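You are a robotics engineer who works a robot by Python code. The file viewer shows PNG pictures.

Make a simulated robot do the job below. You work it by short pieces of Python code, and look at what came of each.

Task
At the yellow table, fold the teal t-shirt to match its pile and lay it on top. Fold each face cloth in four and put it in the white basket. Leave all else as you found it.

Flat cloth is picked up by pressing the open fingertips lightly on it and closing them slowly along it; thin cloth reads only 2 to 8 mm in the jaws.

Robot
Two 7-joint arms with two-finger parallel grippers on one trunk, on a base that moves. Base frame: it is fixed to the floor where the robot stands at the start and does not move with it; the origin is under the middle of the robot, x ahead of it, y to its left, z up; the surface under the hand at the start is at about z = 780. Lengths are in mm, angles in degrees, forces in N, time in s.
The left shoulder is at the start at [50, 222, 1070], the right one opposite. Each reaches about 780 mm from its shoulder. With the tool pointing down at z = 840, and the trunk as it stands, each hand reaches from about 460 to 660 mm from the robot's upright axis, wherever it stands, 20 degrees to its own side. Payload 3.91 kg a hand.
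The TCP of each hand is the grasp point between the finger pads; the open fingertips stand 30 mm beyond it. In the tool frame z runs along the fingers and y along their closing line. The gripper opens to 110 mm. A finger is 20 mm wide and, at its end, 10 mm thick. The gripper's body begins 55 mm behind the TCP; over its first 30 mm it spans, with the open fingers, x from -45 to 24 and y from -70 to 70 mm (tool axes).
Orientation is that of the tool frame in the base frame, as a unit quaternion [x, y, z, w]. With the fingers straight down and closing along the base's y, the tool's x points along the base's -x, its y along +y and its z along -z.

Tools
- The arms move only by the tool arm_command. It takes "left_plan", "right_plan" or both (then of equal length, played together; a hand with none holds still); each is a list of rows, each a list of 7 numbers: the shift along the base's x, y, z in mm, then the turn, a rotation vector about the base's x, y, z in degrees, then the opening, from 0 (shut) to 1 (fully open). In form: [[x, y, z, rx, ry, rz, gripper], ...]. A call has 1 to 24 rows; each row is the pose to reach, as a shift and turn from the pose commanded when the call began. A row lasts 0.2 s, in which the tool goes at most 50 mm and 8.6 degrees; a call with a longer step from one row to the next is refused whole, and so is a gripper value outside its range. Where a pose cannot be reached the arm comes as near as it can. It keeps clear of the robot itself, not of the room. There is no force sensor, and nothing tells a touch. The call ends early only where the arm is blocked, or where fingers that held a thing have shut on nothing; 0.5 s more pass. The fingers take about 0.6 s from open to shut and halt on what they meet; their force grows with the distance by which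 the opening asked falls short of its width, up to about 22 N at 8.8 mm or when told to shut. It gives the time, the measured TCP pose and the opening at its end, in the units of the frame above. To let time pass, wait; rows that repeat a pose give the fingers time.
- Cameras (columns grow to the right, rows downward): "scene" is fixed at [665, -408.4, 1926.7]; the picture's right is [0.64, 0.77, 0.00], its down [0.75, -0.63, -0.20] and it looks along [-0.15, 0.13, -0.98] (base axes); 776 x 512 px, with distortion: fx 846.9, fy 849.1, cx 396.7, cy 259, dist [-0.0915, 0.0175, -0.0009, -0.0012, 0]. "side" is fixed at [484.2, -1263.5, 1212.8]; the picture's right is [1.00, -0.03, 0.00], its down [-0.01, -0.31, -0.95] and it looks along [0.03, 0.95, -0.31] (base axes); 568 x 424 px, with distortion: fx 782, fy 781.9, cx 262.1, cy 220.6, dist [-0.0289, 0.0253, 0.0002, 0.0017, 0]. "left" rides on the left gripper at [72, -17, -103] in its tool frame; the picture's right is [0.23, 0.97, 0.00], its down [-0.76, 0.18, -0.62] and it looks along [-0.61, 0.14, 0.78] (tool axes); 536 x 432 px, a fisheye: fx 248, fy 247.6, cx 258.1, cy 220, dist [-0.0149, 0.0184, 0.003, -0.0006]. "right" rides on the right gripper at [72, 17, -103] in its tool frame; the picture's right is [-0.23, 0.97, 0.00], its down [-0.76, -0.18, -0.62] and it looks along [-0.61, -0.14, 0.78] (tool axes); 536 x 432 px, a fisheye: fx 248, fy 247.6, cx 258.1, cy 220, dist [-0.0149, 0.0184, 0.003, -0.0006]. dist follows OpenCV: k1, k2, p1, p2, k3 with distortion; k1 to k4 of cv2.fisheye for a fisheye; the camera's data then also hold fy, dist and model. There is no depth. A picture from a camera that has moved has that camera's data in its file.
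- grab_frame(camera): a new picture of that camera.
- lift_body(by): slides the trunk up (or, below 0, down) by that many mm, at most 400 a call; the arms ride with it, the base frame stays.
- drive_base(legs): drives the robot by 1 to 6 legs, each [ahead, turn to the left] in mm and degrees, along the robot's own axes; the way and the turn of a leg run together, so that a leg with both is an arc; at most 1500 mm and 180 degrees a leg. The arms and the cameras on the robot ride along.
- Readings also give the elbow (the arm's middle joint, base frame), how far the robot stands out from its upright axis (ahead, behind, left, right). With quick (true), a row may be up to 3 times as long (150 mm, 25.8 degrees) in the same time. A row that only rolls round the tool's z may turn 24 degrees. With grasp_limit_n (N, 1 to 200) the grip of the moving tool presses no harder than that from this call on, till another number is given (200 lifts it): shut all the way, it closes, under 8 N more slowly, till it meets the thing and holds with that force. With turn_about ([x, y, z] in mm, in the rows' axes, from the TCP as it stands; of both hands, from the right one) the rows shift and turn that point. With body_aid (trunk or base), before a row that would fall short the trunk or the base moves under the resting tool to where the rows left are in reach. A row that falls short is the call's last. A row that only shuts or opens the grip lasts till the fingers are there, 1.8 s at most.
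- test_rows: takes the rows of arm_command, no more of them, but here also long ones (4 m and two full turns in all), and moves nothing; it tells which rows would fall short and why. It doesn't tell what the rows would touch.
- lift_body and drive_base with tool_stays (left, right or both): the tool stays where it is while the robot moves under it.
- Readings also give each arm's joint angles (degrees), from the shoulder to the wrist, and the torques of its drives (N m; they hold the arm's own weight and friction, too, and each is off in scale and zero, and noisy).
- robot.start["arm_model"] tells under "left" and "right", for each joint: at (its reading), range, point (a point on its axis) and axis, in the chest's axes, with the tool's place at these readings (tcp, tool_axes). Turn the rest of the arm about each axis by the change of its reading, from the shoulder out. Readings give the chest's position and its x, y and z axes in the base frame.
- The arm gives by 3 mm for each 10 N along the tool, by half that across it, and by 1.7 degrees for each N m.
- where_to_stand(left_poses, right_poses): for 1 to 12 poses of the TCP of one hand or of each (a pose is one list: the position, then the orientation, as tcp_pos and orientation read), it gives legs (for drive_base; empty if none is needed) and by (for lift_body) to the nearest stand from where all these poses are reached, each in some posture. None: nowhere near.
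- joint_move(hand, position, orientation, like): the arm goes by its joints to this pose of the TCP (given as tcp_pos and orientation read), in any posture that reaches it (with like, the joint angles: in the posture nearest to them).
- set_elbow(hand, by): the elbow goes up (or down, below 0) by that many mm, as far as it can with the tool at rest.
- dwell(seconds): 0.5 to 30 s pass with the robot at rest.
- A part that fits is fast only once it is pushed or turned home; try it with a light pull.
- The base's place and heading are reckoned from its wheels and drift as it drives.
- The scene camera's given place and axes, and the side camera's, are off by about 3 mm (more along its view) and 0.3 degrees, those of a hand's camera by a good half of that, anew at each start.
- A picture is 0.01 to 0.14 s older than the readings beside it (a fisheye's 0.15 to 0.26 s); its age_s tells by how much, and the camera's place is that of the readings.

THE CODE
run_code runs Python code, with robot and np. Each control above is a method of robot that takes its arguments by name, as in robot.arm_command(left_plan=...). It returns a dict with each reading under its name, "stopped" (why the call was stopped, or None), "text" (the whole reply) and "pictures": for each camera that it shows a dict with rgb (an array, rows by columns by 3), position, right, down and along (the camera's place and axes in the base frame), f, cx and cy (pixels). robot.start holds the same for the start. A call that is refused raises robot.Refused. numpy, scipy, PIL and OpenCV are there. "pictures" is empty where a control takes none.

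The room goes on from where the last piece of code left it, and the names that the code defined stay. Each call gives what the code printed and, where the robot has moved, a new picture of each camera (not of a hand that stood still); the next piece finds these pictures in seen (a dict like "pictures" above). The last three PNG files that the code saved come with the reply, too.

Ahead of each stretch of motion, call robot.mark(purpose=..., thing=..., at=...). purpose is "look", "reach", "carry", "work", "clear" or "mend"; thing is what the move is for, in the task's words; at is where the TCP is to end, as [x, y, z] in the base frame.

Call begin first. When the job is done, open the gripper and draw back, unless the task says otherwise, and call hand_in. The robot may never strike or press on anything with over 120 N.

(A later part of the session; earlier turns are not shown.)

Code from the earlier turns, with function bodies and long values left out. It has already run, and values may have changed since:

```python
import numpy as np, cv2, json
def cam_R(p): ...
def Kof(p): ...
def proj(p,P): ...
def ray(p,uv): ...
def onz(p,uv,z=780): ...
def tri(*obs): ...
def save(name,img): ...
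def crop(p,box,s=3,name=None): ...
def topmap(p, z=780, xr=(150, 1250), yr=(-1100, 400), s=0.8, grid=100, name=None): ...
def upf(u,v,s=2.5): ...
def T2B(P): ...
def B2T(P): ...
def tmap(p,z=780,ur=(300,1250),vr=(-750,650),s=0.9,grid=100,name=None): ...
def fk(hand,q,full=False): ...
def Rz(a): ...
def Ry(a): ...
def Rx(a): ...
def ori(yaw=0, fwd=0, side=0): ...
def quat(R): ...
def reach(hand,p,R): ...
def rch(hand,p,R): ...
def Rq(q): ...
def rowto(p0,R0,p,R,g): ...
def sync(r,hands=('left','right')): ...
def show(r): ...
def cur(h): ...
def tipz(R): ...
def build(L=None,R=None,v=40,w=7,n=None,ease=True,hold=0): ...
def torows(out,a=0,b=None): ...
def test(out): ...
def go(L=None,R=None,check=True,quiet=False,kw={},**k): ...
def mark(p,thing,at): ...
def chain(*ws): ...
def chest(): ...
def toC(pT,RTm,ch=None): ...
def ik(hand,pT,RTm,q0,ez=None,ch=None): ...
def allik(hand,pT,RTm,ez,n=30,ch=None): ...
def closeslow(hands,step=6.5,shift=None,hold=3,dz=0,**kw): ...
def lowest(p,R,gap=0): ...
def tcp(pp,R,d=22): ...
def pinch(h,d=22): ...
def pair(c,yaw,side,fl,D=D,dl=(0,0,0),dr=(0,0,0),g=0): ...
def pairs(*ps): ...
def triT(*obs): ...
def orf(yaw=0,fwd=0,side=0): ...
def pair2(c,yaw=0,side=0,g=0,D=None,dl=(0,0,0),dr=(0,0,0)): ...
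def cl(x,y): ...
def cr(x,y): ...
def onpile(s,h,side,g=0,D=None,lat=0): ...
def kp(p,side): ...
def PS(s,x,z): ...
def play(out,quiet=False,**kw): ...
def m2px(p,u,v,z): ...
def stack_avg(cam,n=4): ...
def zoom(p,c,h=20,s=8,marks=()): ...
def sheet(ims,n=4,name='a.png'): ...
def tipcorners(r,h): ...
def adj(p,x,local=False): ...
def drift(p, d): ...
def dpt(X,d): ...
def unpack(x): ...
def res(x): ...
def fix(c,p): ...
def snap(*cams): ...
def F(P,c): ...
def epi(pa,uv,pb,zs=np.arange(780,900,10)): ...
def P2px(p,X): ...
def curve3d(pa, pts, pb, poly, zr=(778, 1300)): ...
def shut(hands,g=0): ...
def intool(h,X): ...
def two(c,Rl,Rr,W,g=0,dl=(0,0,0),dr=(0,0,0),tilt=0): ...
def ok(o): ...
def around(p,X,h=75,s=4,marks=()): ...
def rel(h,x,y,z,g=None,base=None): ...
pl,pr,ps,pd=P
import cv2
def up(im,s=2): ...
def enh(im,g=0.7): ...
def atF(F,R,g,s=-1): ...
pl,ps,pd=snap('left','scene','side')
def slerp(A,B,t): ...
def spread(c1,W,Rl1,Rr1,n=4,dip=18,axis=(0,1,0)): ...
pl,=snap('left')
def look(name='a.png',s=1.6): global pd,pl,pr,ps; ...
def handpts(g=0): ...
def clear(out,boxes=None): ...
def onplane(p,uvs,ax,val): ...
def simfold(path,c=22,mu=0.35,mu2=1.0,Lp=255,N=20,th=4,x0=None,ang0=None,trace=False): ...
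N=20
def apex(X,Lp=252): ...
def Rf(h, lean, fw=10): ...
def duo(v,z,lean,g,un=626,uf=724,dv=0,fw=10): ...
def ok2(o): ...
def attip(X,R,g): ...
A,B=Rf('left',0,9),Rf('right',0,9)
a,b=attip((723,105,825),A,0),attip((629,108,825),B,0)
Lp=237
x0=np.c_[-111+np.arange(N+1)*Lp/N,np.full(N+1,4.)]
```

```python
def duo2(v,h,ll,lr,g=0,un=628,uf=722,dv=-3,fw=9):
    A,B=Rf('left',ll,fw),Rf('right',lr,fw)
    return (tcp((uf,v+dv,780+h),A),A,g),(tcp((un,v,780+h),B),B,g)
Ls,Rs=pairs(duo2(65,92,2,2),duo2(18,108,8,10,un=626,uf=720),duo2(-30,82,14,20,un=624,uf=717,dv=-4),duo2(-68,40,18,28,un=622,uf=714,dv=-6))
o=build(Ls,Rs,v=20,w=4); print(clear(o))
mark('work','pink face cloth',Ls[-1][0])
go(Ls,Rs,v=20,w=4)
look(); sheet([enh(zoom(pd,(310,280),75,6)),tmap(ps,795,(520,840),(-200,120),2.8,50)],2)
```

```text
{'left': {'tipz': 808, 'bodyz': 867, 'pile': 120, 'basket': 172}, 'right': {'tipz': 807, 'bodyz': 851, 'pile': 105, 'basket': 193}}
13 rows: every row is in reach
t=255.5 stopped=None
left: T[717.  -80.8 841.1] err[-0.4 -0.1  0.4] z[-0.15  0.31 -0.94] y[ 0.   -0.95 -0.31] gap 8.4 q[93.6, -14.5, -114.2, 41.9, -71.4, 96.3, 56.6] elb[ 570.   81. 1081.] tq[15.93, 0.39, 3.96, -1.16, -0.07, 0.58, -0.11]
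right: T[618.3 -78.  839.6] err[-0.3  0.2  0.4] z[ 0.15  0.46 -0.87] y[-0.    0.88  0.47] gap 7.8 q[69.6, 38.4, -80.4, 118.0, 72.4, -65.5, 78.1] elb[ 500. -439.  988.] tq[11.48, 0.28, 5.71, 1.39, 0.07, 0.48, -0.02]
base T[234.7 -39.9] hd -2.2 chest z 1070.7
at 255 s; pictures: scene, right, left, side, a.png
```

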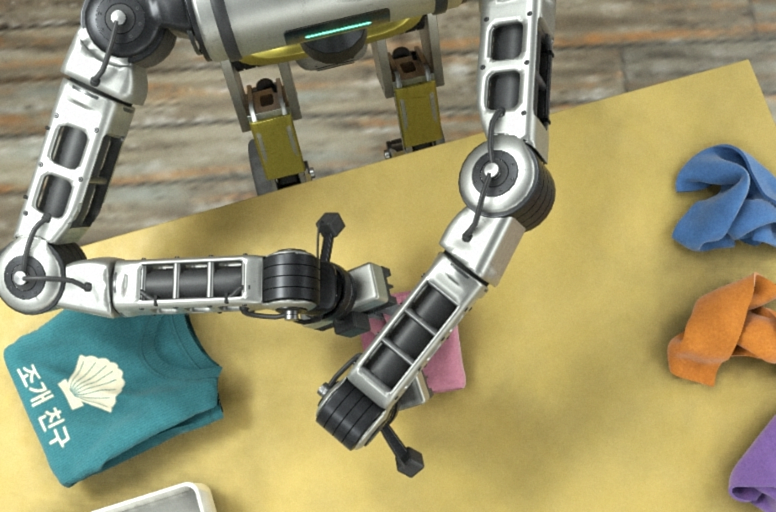

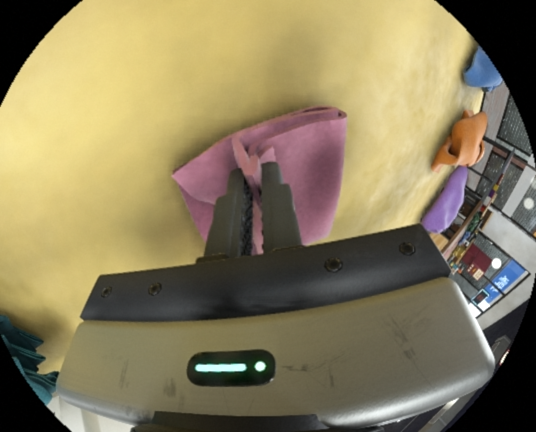

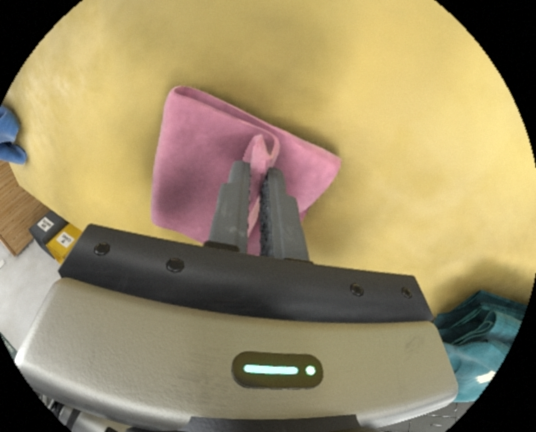

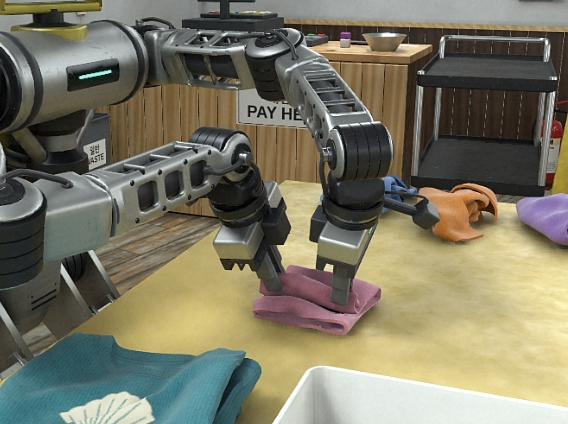

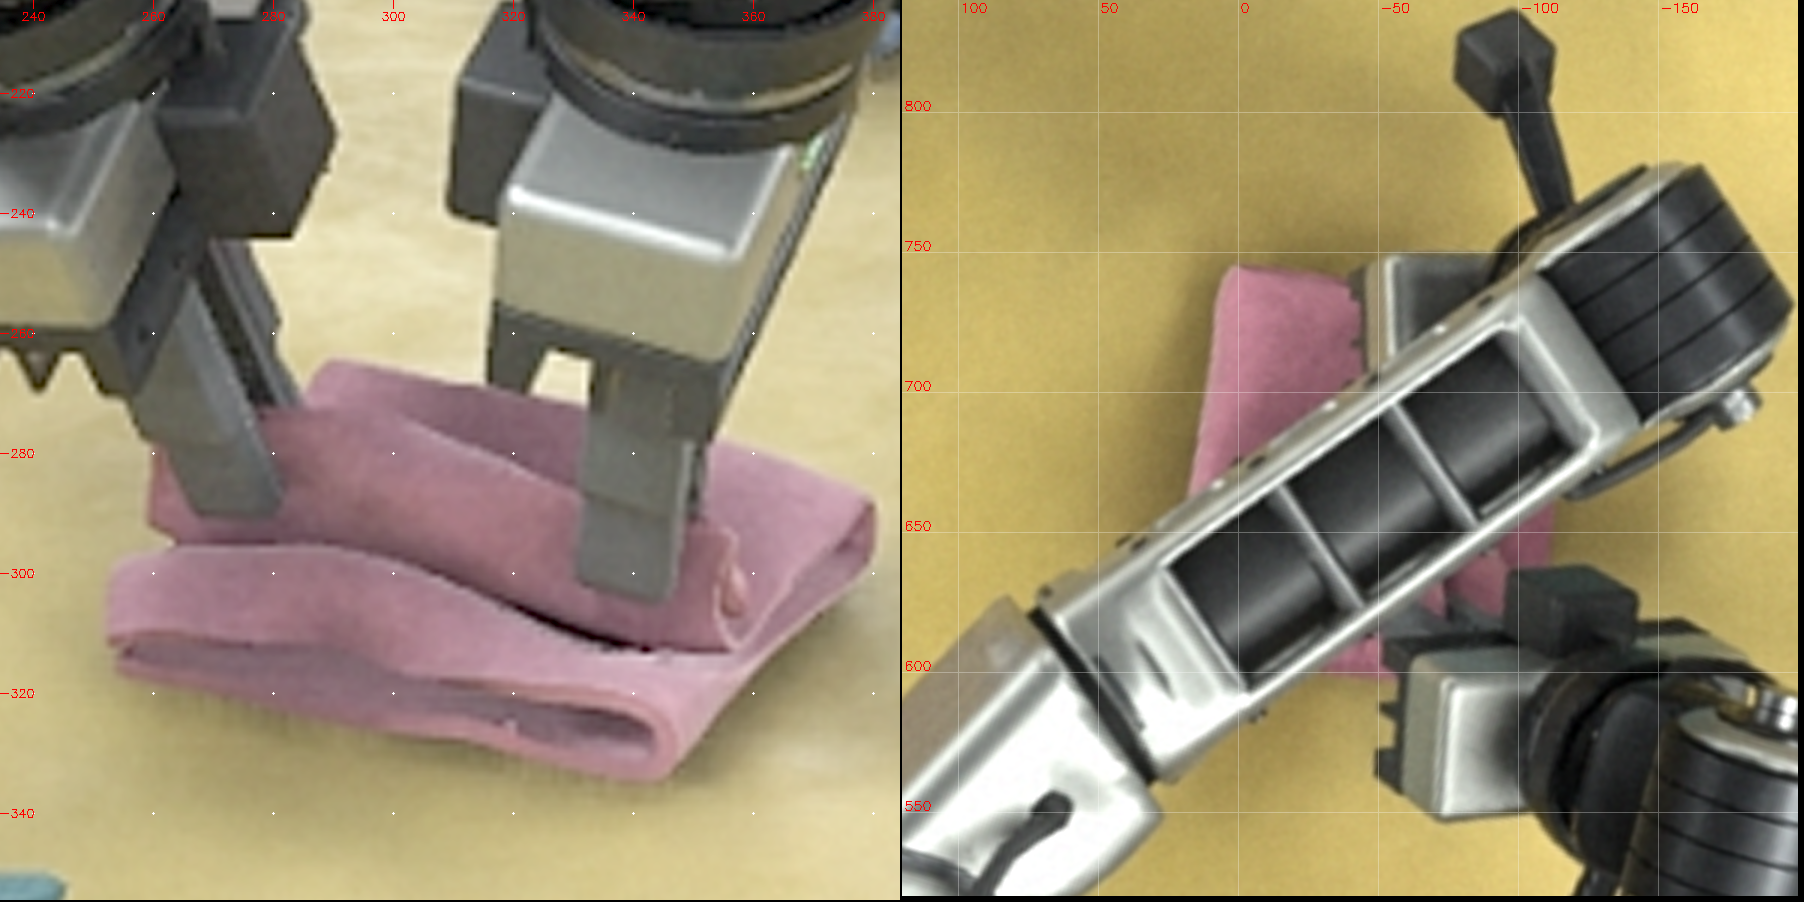

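```python
def off(h,d,g=None,R=None): p,Rm,_=cur(h); return (p+np.array(d,float),Rm if R is None else R,g)
Ls=[off('left',(0,-5,1),26),off('left',(0,-16,12),34),off('left',(0,-22,45),36)]
Rs=[off('right',(0,-6,1),26),off('right',(0,-20,12),34),off('right',(0,-32,45),36)]
mark('clear','pink face cloth',Ls[-1][0])
go(Ls,Rs,v=10,quiet=True)
A=ori(120,0,0); B=ori(0,8,0)
Ls=[((715,20,940),slerp(cur('left')[1],A,.4),40),((660,260,960),A,40)]
Rs=[((635,-112,895),slerp(cur('right')[1],B,.4),50),attip((660,-90,850),B,62)]
mark('reach','pink face cloth',Rs[-1][0])
go(Ls,Rs,v=40)
look(); sheet([enh(zoom(pd,(310,290),75,6)),tmap(ps,795,(520,840),(-200,120),2.8,50)],2)
```

```text
8 rows: every row is in reach
12 rows: every row is in reach
t=260.4 stopped=None
left: T[659.8 259.9 960.4] err[-0.2 -0.1  0.4] z[ 0.   -0.01 -1.  ] y[-0.87 -0.5  -0.  ] gap 38.9 q[115.2, 64.6, -106.2, 105.5, -77.8, 93.3, -18.5] elb[ 432.  437. 1128.] tq[10.21, -4.6, 6.39, -0.97, 0.04, 0.41, -0.07]
right: T[655.  -90.3 879.8] err[-0.8 -0.3  0.1] z[ 0.14  0.   -0.99] y[0. 1. 0.] gap 61.2 q[85.8, 22.7, -85.8, 103.5, 79.0, -91.8, 78.3] elb[ 552. -368. 1052.] tq[13.13, -0.05, 5.9, 0.36, -0.14, 0.13, -0.09]
base T[234.7 -39.9] hd -2.2 chest z 1071.1
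at 260 s; pictures: scene, right, left, side, a.png
```

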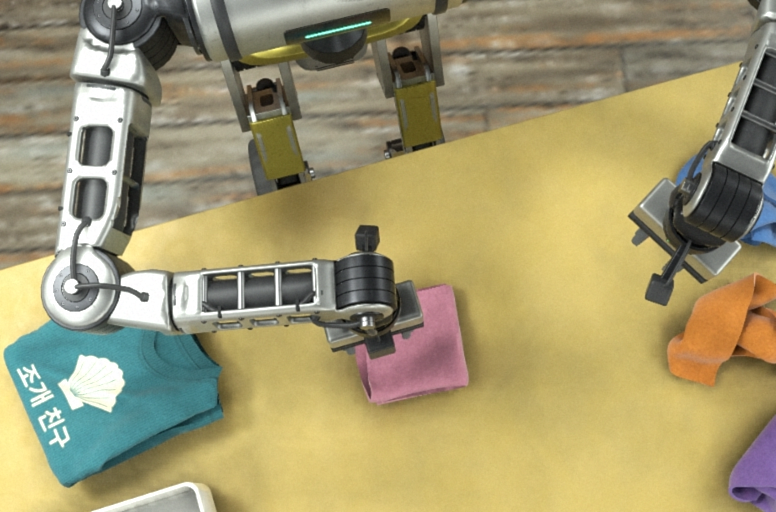

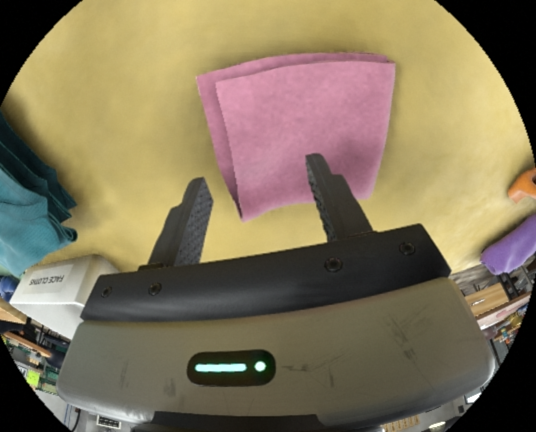

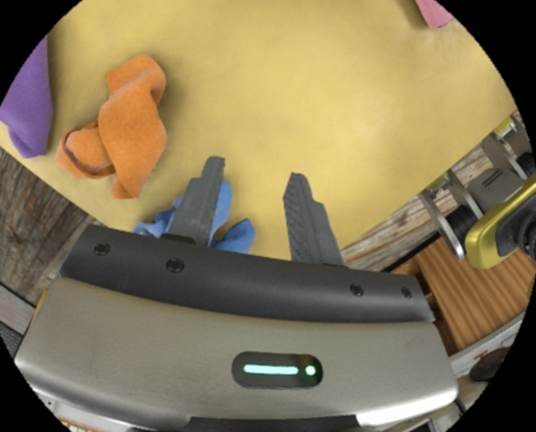

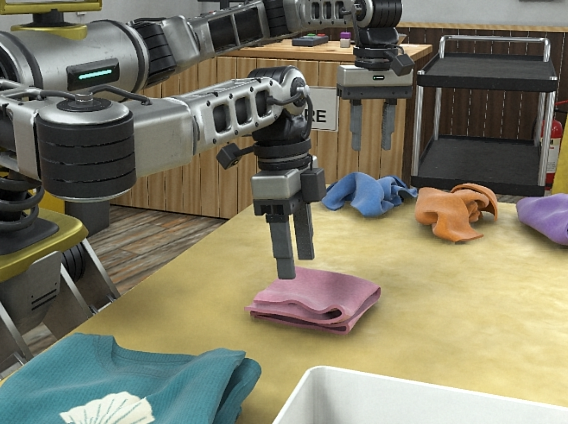

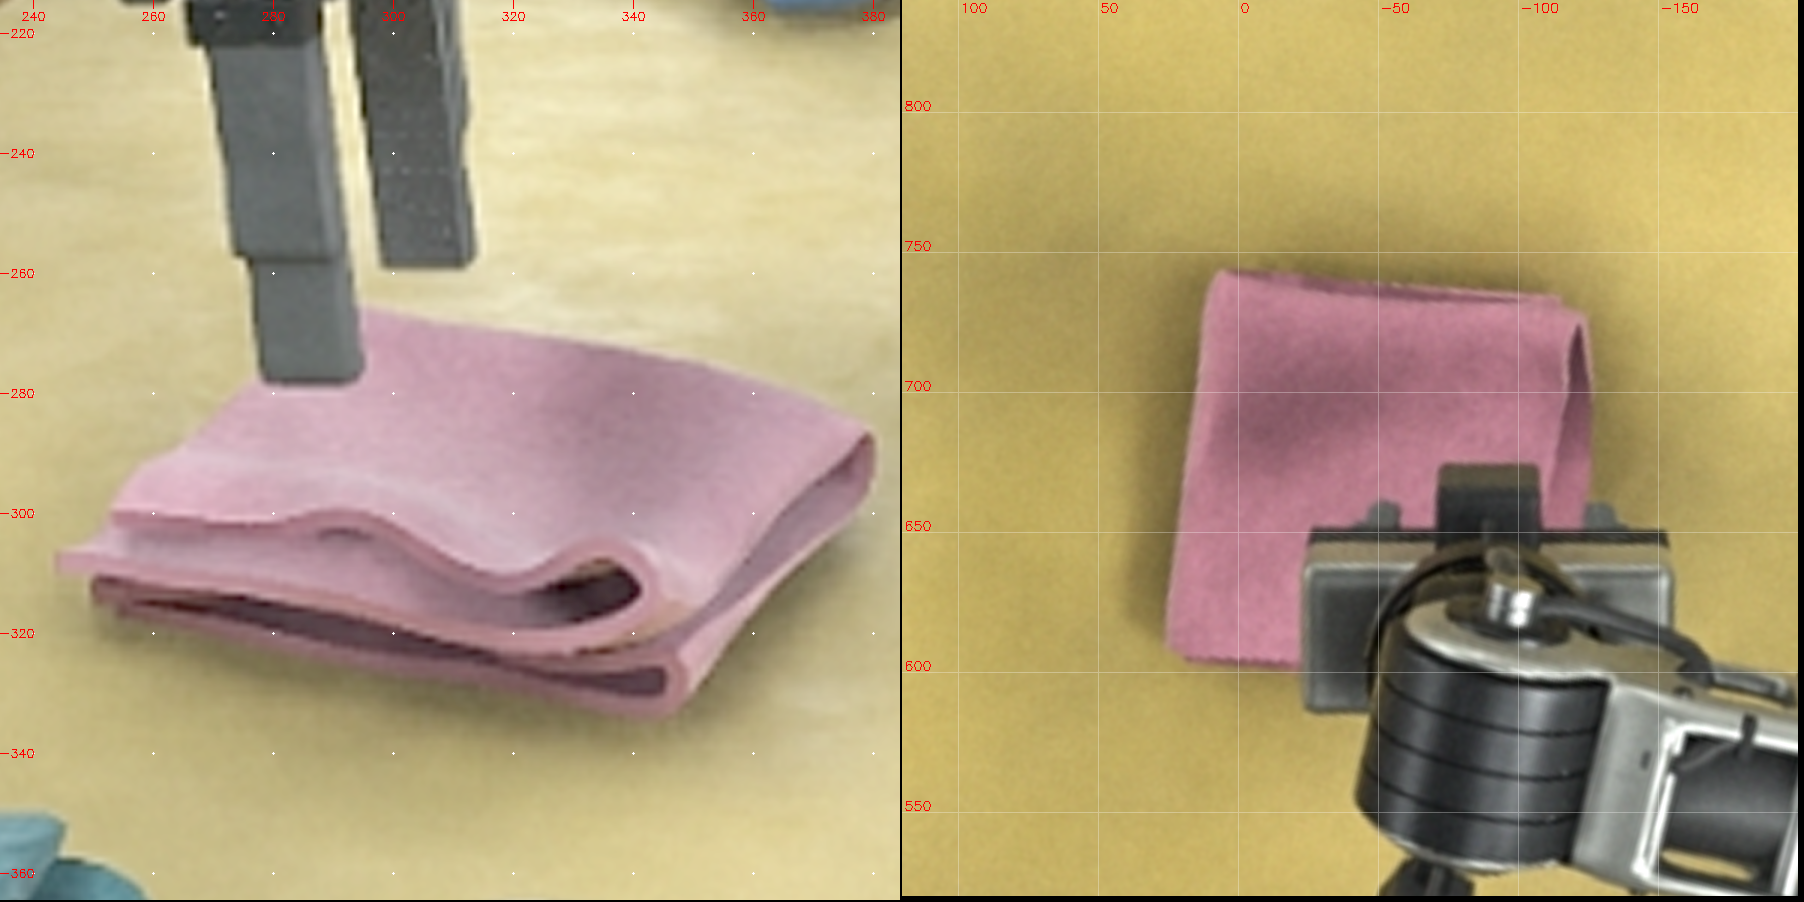

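```python
save('a.png',tmap(pr,800,(560,780),(-170,60),3.5,20))
save('b.png',enh(zoom(pd,(420,360),150,3),1.0))
save('c.png',enh(crop(ps,(60,440,260,512),5),1.2))
print(onplane(ps,[(200,484),(212,492),(214,511),(92,511)],2,870).round(0))
print(onplane(pd,[(316,367),(305,373),(274,423),(567,407)],2,870).round(0))
print(triT((ps,(200,484)),(pd,(312,368))))
```

```text
[[ 769. -348.  870.]
 [ 783. -337.  870.]
 [ 805. -340.  870.]
 [ 765. -485.  870.]]
[[ 769. -360.  870.]
 [ 763. -374.  870.]
 [ 766. -459.  870.]
 [ 980. -348.  870.]]
(array([ 765.9, -351. ,  863.4]), [[-1.5, -2.5], [3.9, 0.4]])
at 260 s; pictures: a.png, b.png, c.png
```

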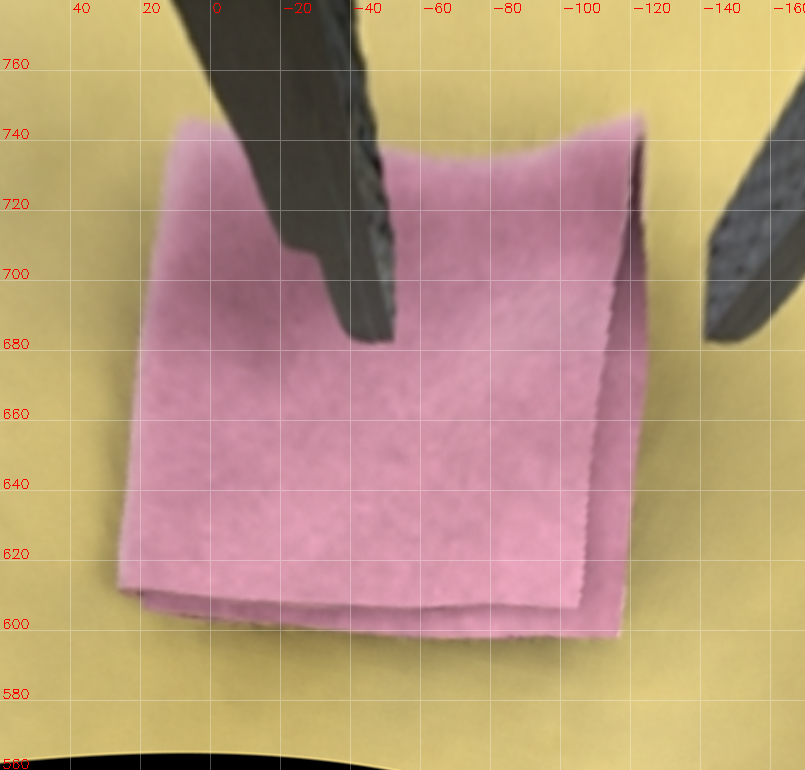

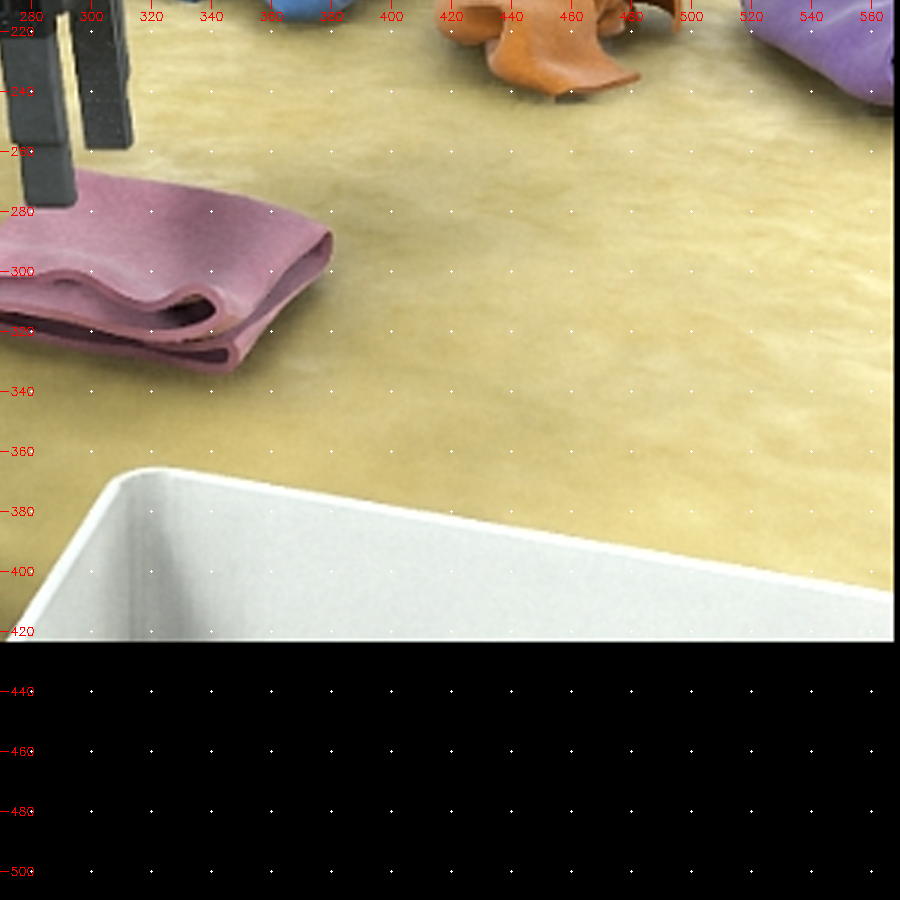

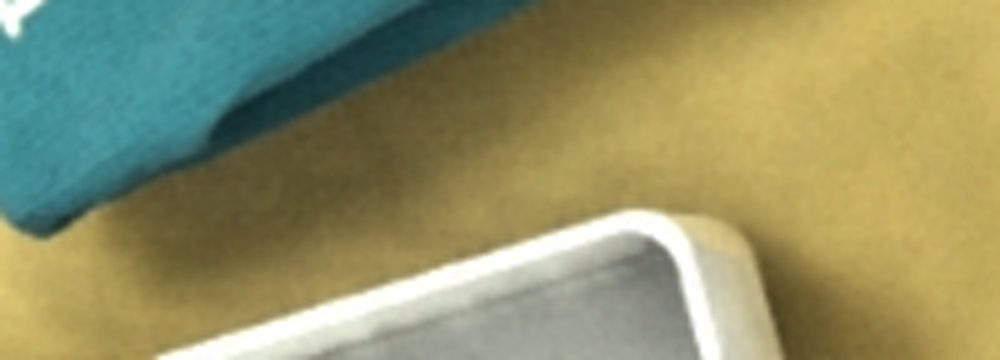

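```python
B=ori(-5,4,0)
go(R=[attip((665,-69,815),B,64),attip((667,-68,790.5),B,64)],v=14,quiet=True)
closeslow(['right'],hold=0)
a=snap('right')[0]
mark('carry','pink face cloth',(667,-68,880))
go(R=[off('right',(0,10,45),0)],v=12)
look(); sheet([enh(zoom(a,(265,160),70,5)),enh(zoom(pr,(265,160),70,5))],2,'b.png'); save('a.png',enh(zoom(pd,(310,280),75,6)))
```

```text
7 rows: every row is in reach
t=265.6 stopped=None
left: T[659.4 260.  960.5] err[-0.6 -0.   0.5] z[ 0.   -0.01 -1.  ] y[-0.87 -0.5   0.  ] gap 38.9 q[115.2, 64.5, -106.3, 105.5, -77.8, 93.3, -18.3] elb[ 433.  438. 1128.] tq[10.46, -4.02, 6.73, -0.85, -0.04, 0.3, -0.18]
right: T[664.5 -67.2 823.8] err[-0.4  0.7  3.4] z[ 0.07 -0.01 -1.  ] y[ 0.09  1.   -0.  ] gap 17.1 q[79.8, 16.9, -88.5, 94.0, 76.1, -88.5, 80.1] elb[ 557. -340. 1020.] tq[11.02, 0.23, 3.76, 0.64, -0.08, -0.04, -0.07]
base T[234.7 -39.9] hd -2.2 chest z 1071.1
6 rows: every row is in reach
t=267.3 stopped=None
left: T[659.7 259.9 960.3] err[-0.3 -0.1  0.3] z[ 0. -0. -1.] y[-0.87 -0.5   0.  ] gap 38.9 q[115.1, 64.5, -106.3, 105.5, -77.9, 93.3, -18.3] elb[ 433.  438. 1129.] tq[10.41, -3.5, 7.04, -0.78, 0.0, 0.32, -0.13]
right: T[664.5 -58.1 865.7] err[-0.4 -0.2  0.3] z[ 0.07 -0.01 -1.  ] y[ 0.09  1.   -0.  ] gap 16.8 q[84.2, 15.2, -86.1, 93.7, 80.5, -92.2, 81.0] elb[ 562. -331. 1044.] tq[13.86, 0.33, 6.26, 0.8, 0.04, -0.01, -0.01]
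base T[234.7 -39.9] hd -2.2 chest z 1071.8
at 267 s; pictures: scene, right, side, b.png, a.png
```

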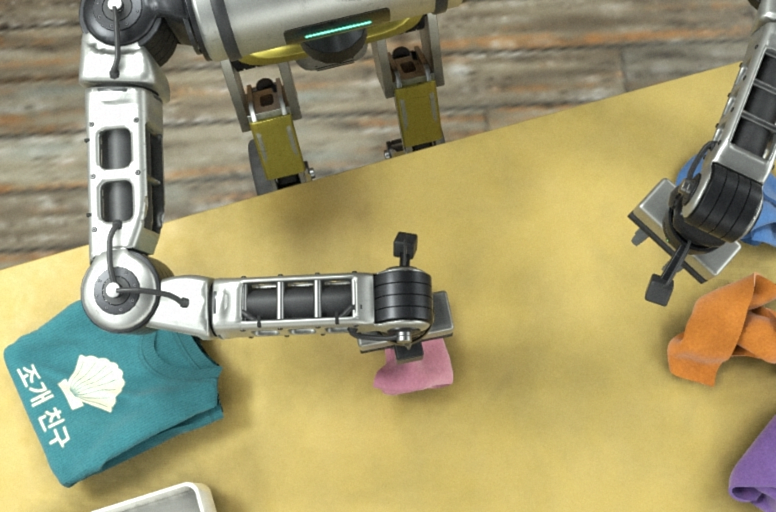

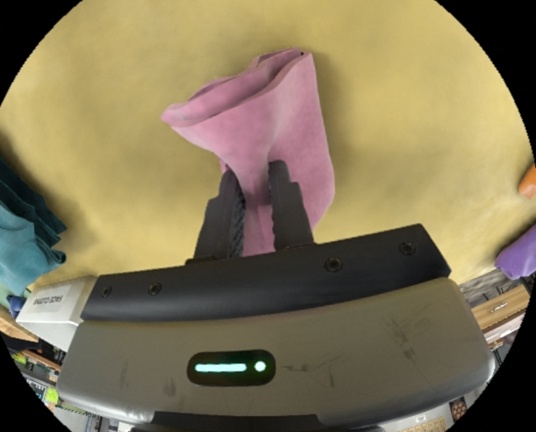

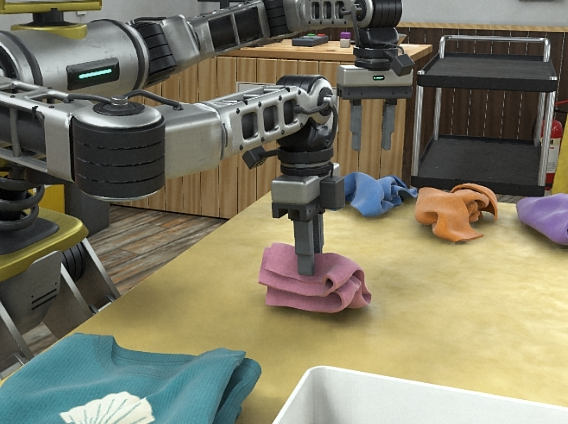

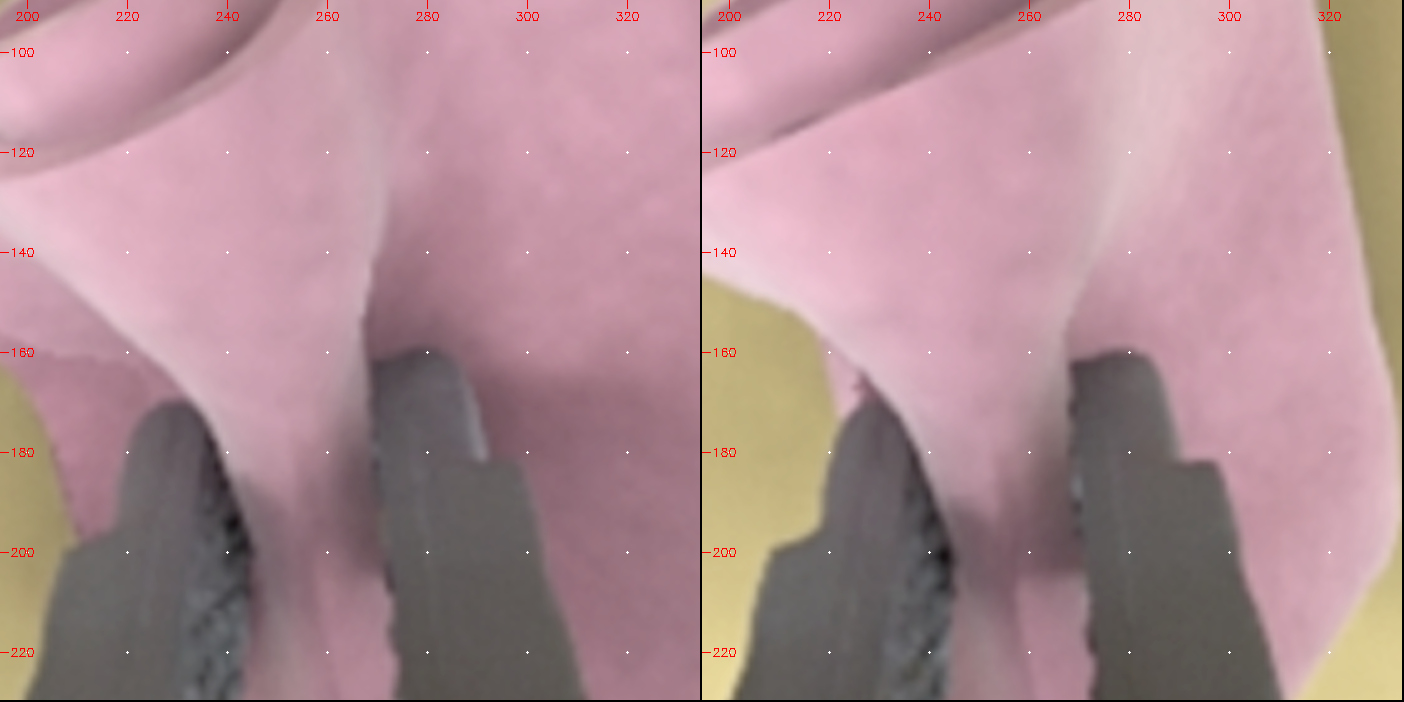

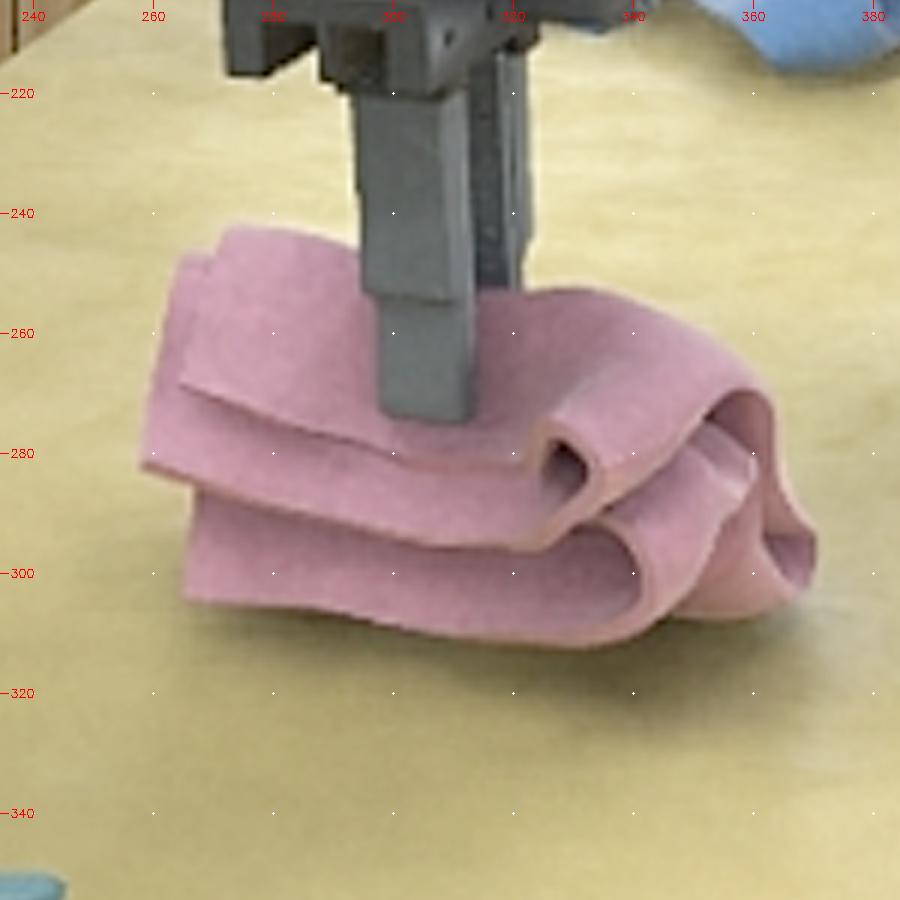

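```python
B=Rx(-6)@ori(0,15,0)
Rs=[attip((690,-150,930),ori(-3,10,0),0),attip((770,-320,965),ori(0,15,0),0),attip((840,-490,935),B,0)]
o=build(R=Rs+[attip((846,-505,850),B,0),attip((846,-535,797),B,0)]); print(ok2(o))
o=build(R=Rs); print(clear(o))
mark('carry','pink face cloth',Rs[-1][0])
go(R=Rs,v=38)
look(); save('a.png',cv2.resize(pr['rgb'],None,fx=2.2,fy=2.2,interpolation=cv2.INTER_CUBIC)); save('b.png',tmap(pr,870,(720,1080),(-680,-300),2.4,50))
```

```text
(True, '18 rows: every row is in reach')
{'right': {'tipz': 852, 'bodyz': 935, 'pile': 104, 'basket': 59}}
15 rows: every row is in reach
t=271.1 stopped=None
left: T[659.7 260.  960.3] err[-0.3  0.   0.3] z[ 0.   -0.01 -1.  ] y[-0.87 -0.5   0.  ] gap 38.9 q[115.2, 64.5, -106.3, 105.5, -77.9, 93.3, -18.3] elb[ 433.  438. 1128.] tq[10.43, -4.44, 6.54, -0.88, 0.02, 0.35, -0.16]
right: T[ 831.8 -486.8  963.6] err[-0.4  0.2 -0.2] z[ 0.26 -0.1  -0.96] y[ 0.   1.  -0.1] gap 16.5 q[93.3, 42.4, -77.9, 46.4, 75.9, -87.2, 0.3] elb[ 500. -455. 1089.] tq[15.62, -0.67, 3.93, 0.69, -0.27, 0.43, -0.18]
base T[234.7 -39.9] hd -2.2 chest z 1071.3
at 271 s; pictures: scene, right, side, a.png, b.png
```

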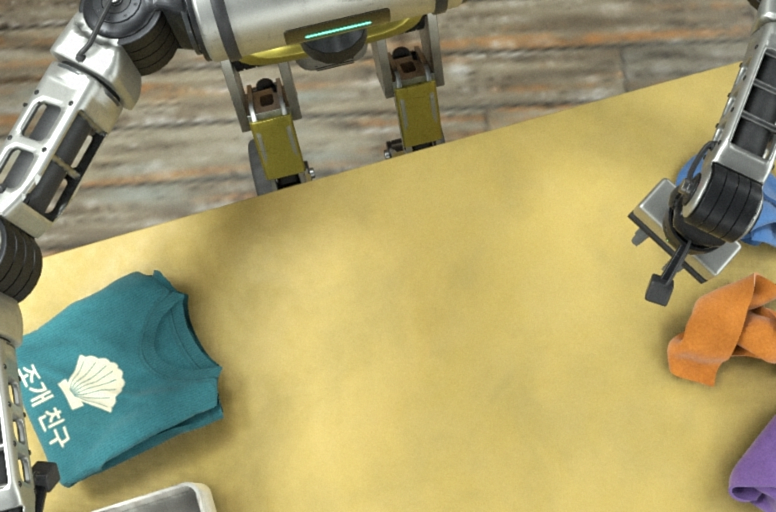

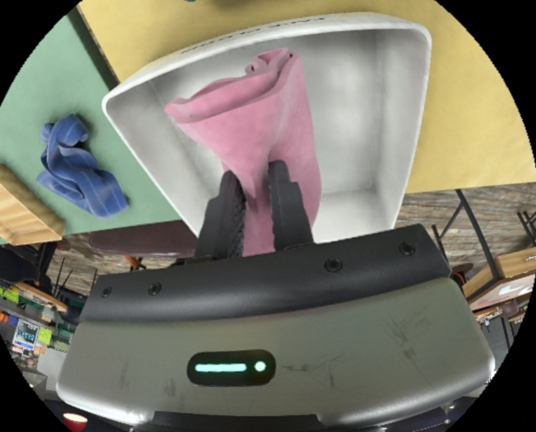

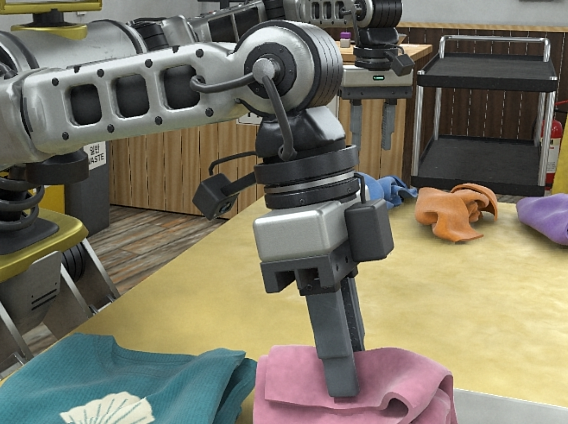

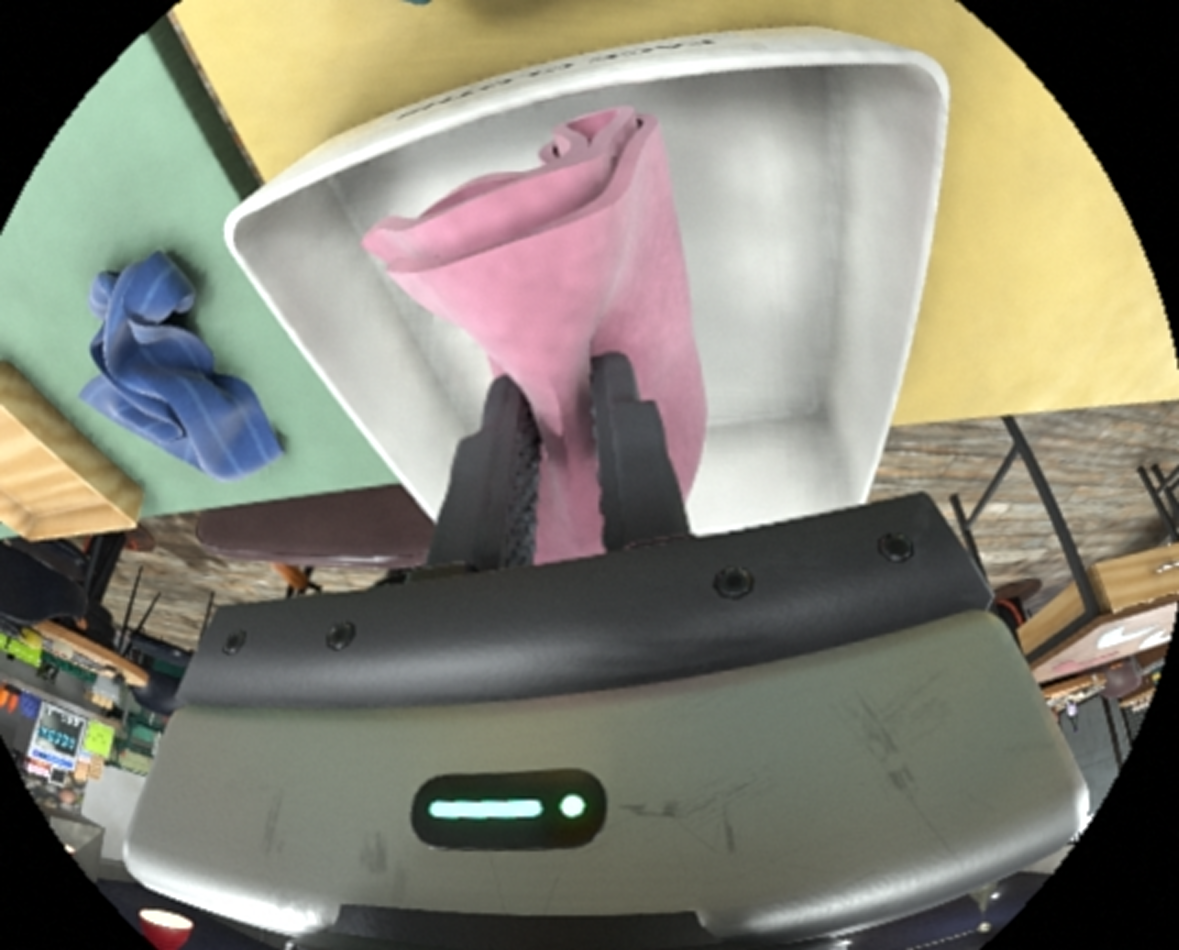

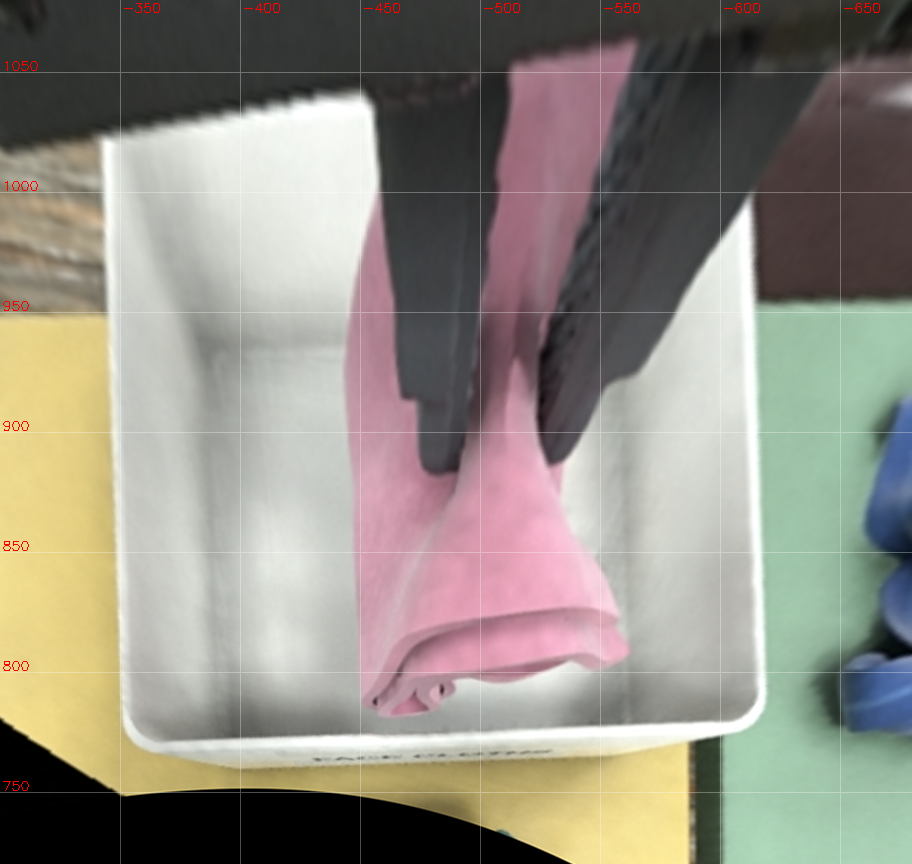

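```python
def rimclear(out,h='right'):
    # least distance of the hand's outline to the basket walls
    W=[]
    c=np.array([[768,-351],[776,-619],[1040,-612],[1033,-344]],float)
    for a,b in zip(c,np.roll(c,-1,0)):
        for t in np.linspace(0,1,40):
            for z in (870,850,825,800):
                q=a+(b-a)*t; W.append([*(q+(c.mean(0)-q)*0.025),z])
    W=np.array(W); m=1e9
    for p,Rm,g in out[h]:
        Q=(W-p)@Rm; g=g*110; sy=1 if h=='right' else -1
        for lo,hi in [([-10,-g/2-10,0],[10,g/2+10,30]),([-12,-g/2-20,-55],[12,g/2+20,0]),([-45,-70,-115],[24,70,-55]),([60,sy*17-20,-130],[100,sy*17+20,-92])]:
            m=min(m,np.linalg.norm(np.maximum(0,np.maximum(np.array(lo)-Q,Q-np.array(hi))),axis=1).min())
    return round(m-3)
B=Rx(-9)@ori(1,17,0)
Rs=[attip((851,-497,865),B,0),attip((855,-512,828),B,0),attip((856,-536,802),B,0)]
R2=[attip((856,-542,801),B,30),attip((856,-548,802),B,52),attip((850,-545,850),B,56)]
o=build(R=Rs+R2,v=12); print(rimclear(o),ok2(o))
mark('carry','pink face cloth',Rs[-1][0])
go(R=Rs,v=16)
look(); save('a.png',cv2.resize(pr['rgb'],None,fx=2,fy=2,interpolation=cv2.INTER_CUBIC))
```

```text
16 (True, '19 rows: every row is in reach')
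11 rows: every row is in reach
t=274.2 stopped=None
left: T[659.1 260.4 960.3] err[-0.9  0.4  0.3] z[ 0.   -0.01 -1.  ] y[-0.87 -0.5   0.  ] gap 38.9 q[115.0, 64.5, -106.4, 105.6, -78.0, 93.1, -18.3] elb[ 433.  438. 1129.] tq[9.92, -3.86, 6.68, -0.53, 0.0, 0.33, -0.13]
right: T[ 846.6 -530.3  834. ] err[-0.6  1.4  3.6] z[ 0.29 -0.14 -0.95] y[-0.02  0.99 -0.15] gap 16.2 q[80.1, 38.3, -78.5, 31.6, 75.7, -68.1, -10.4] elb[ 511. -439. 1035.] tq[12.2, 1.53, 1.99, -0.13, -0.39, 0.2, -0.2]
base T[234.7 -39.9] hd -2.2 chest z 1073.0
at 274 s; pictures: scene, right, side, a.png
```

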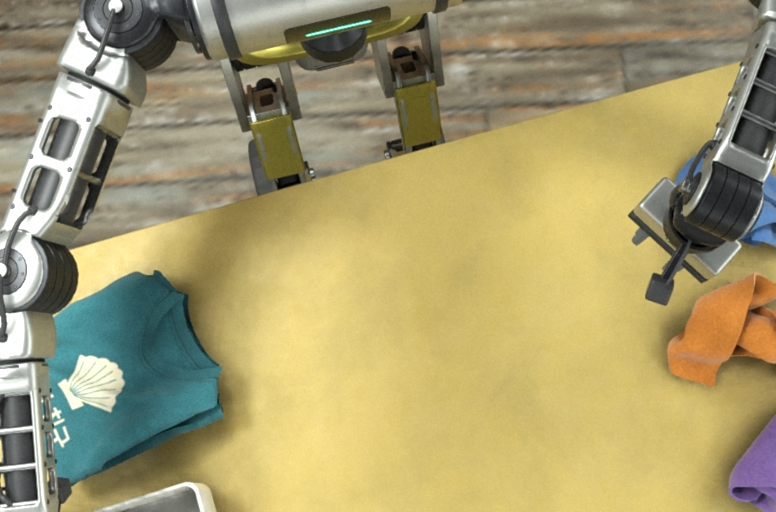

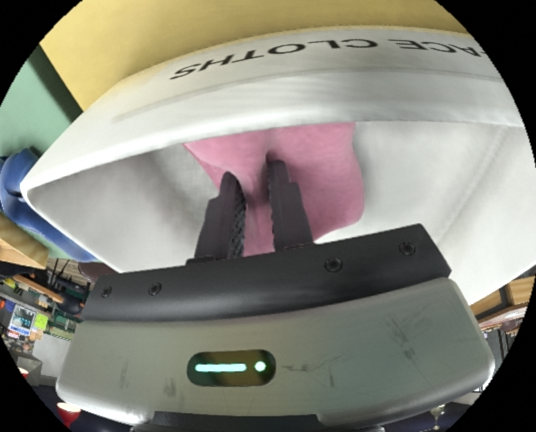

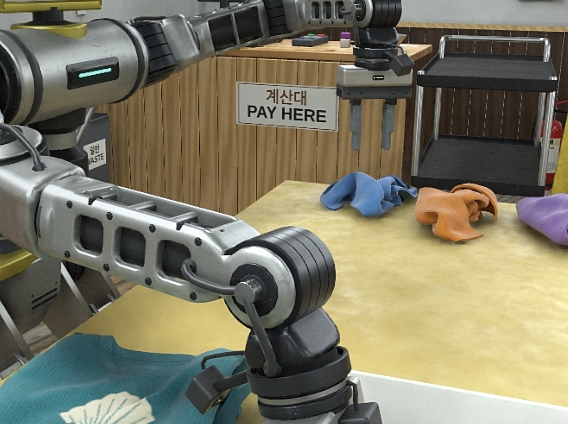

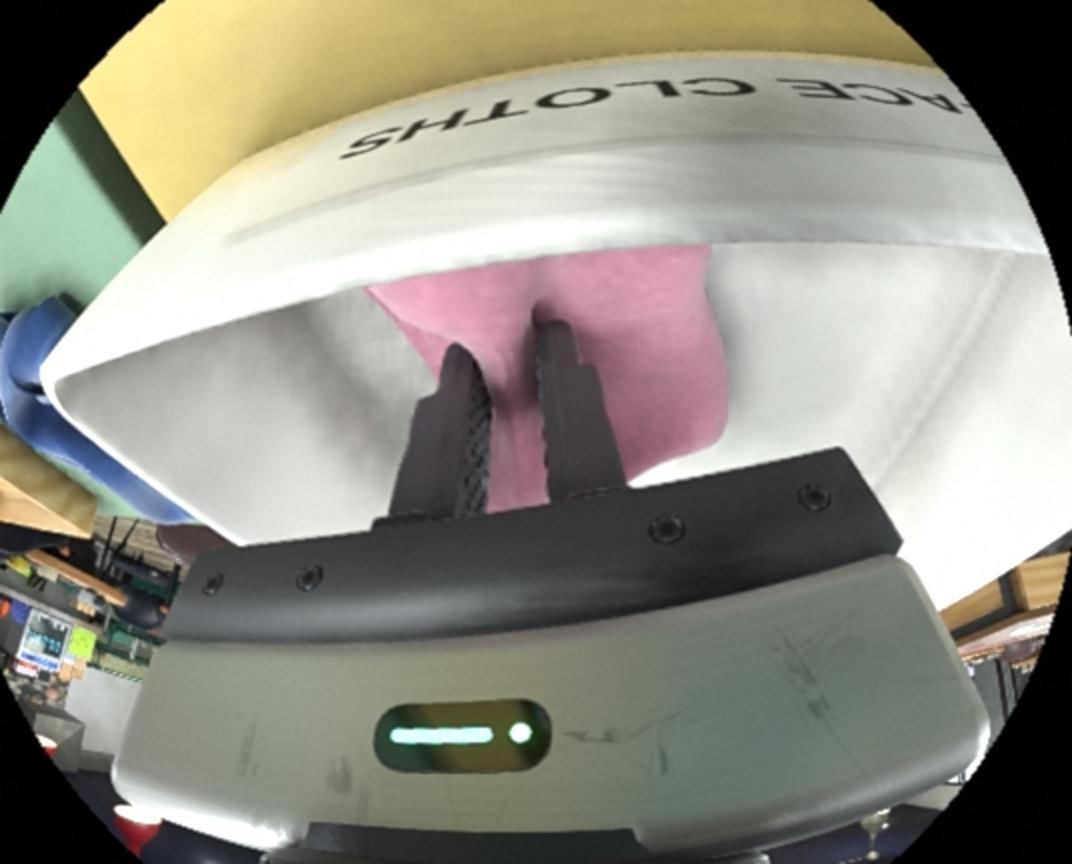

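```python
mark('clear','pink face cloth',(800,-480,990))
R2=[attip((856,-541,806),B,30),attip((856,-547,808),B,52),attip((855,-547,820),B,58)]
go(R=R2,n=6,ease=False,quiet=True)
go(R=[attip((848,-535,880),B,58),attip((820,-470,960),Rx(-5)@ori(0,12,0),50)],v=30)
look(); save('a.png',cv2.resize(pr['rgb'],None,fx=2,fy=2,interpolation=cv2.INTER_CUBIC)); save('b.png',tmap(pr,800,(740,1060),(-660,-320),2.4,50))
```

```text
6 rows: every row is in reach
8 rows: every row is in reach
t=277.8 stopped=None
left: T[659.6 260.2 960.1] err[-0.4  0.2  0.1] z[ 0.   -0.01 -1.  ] y[-0.87 -0.5   0.  ] gap 38.9 q[115.8, 64.4, -107.0, 105.5, -77.7, 93.0, -18.4] elb[ 432.  437. 1129.] tq[10.69, -3.75, 6.66, -0.92, -0.01, 0.3, -0.13]
right: T[ 813.  -467.2  989.7] err[-0.8  0.2  0.5] z[ 0.21 -0.09 -0.97] y[-0.    1.   -0.09] gap 51.0 q[96.5, 43.7, -79.0, 52.2, 77.9, -93.6, 4.6] elb[ 494. -461. 1101.] tq[14.87, -0.68, 4.74, 0.27, -0.01, 0.24, -0.12]
base T[234.7 -39.9] hd -2.2 chest z 1071.3
at 278 s; pictures: scene, right, side, a.png, b.png
```

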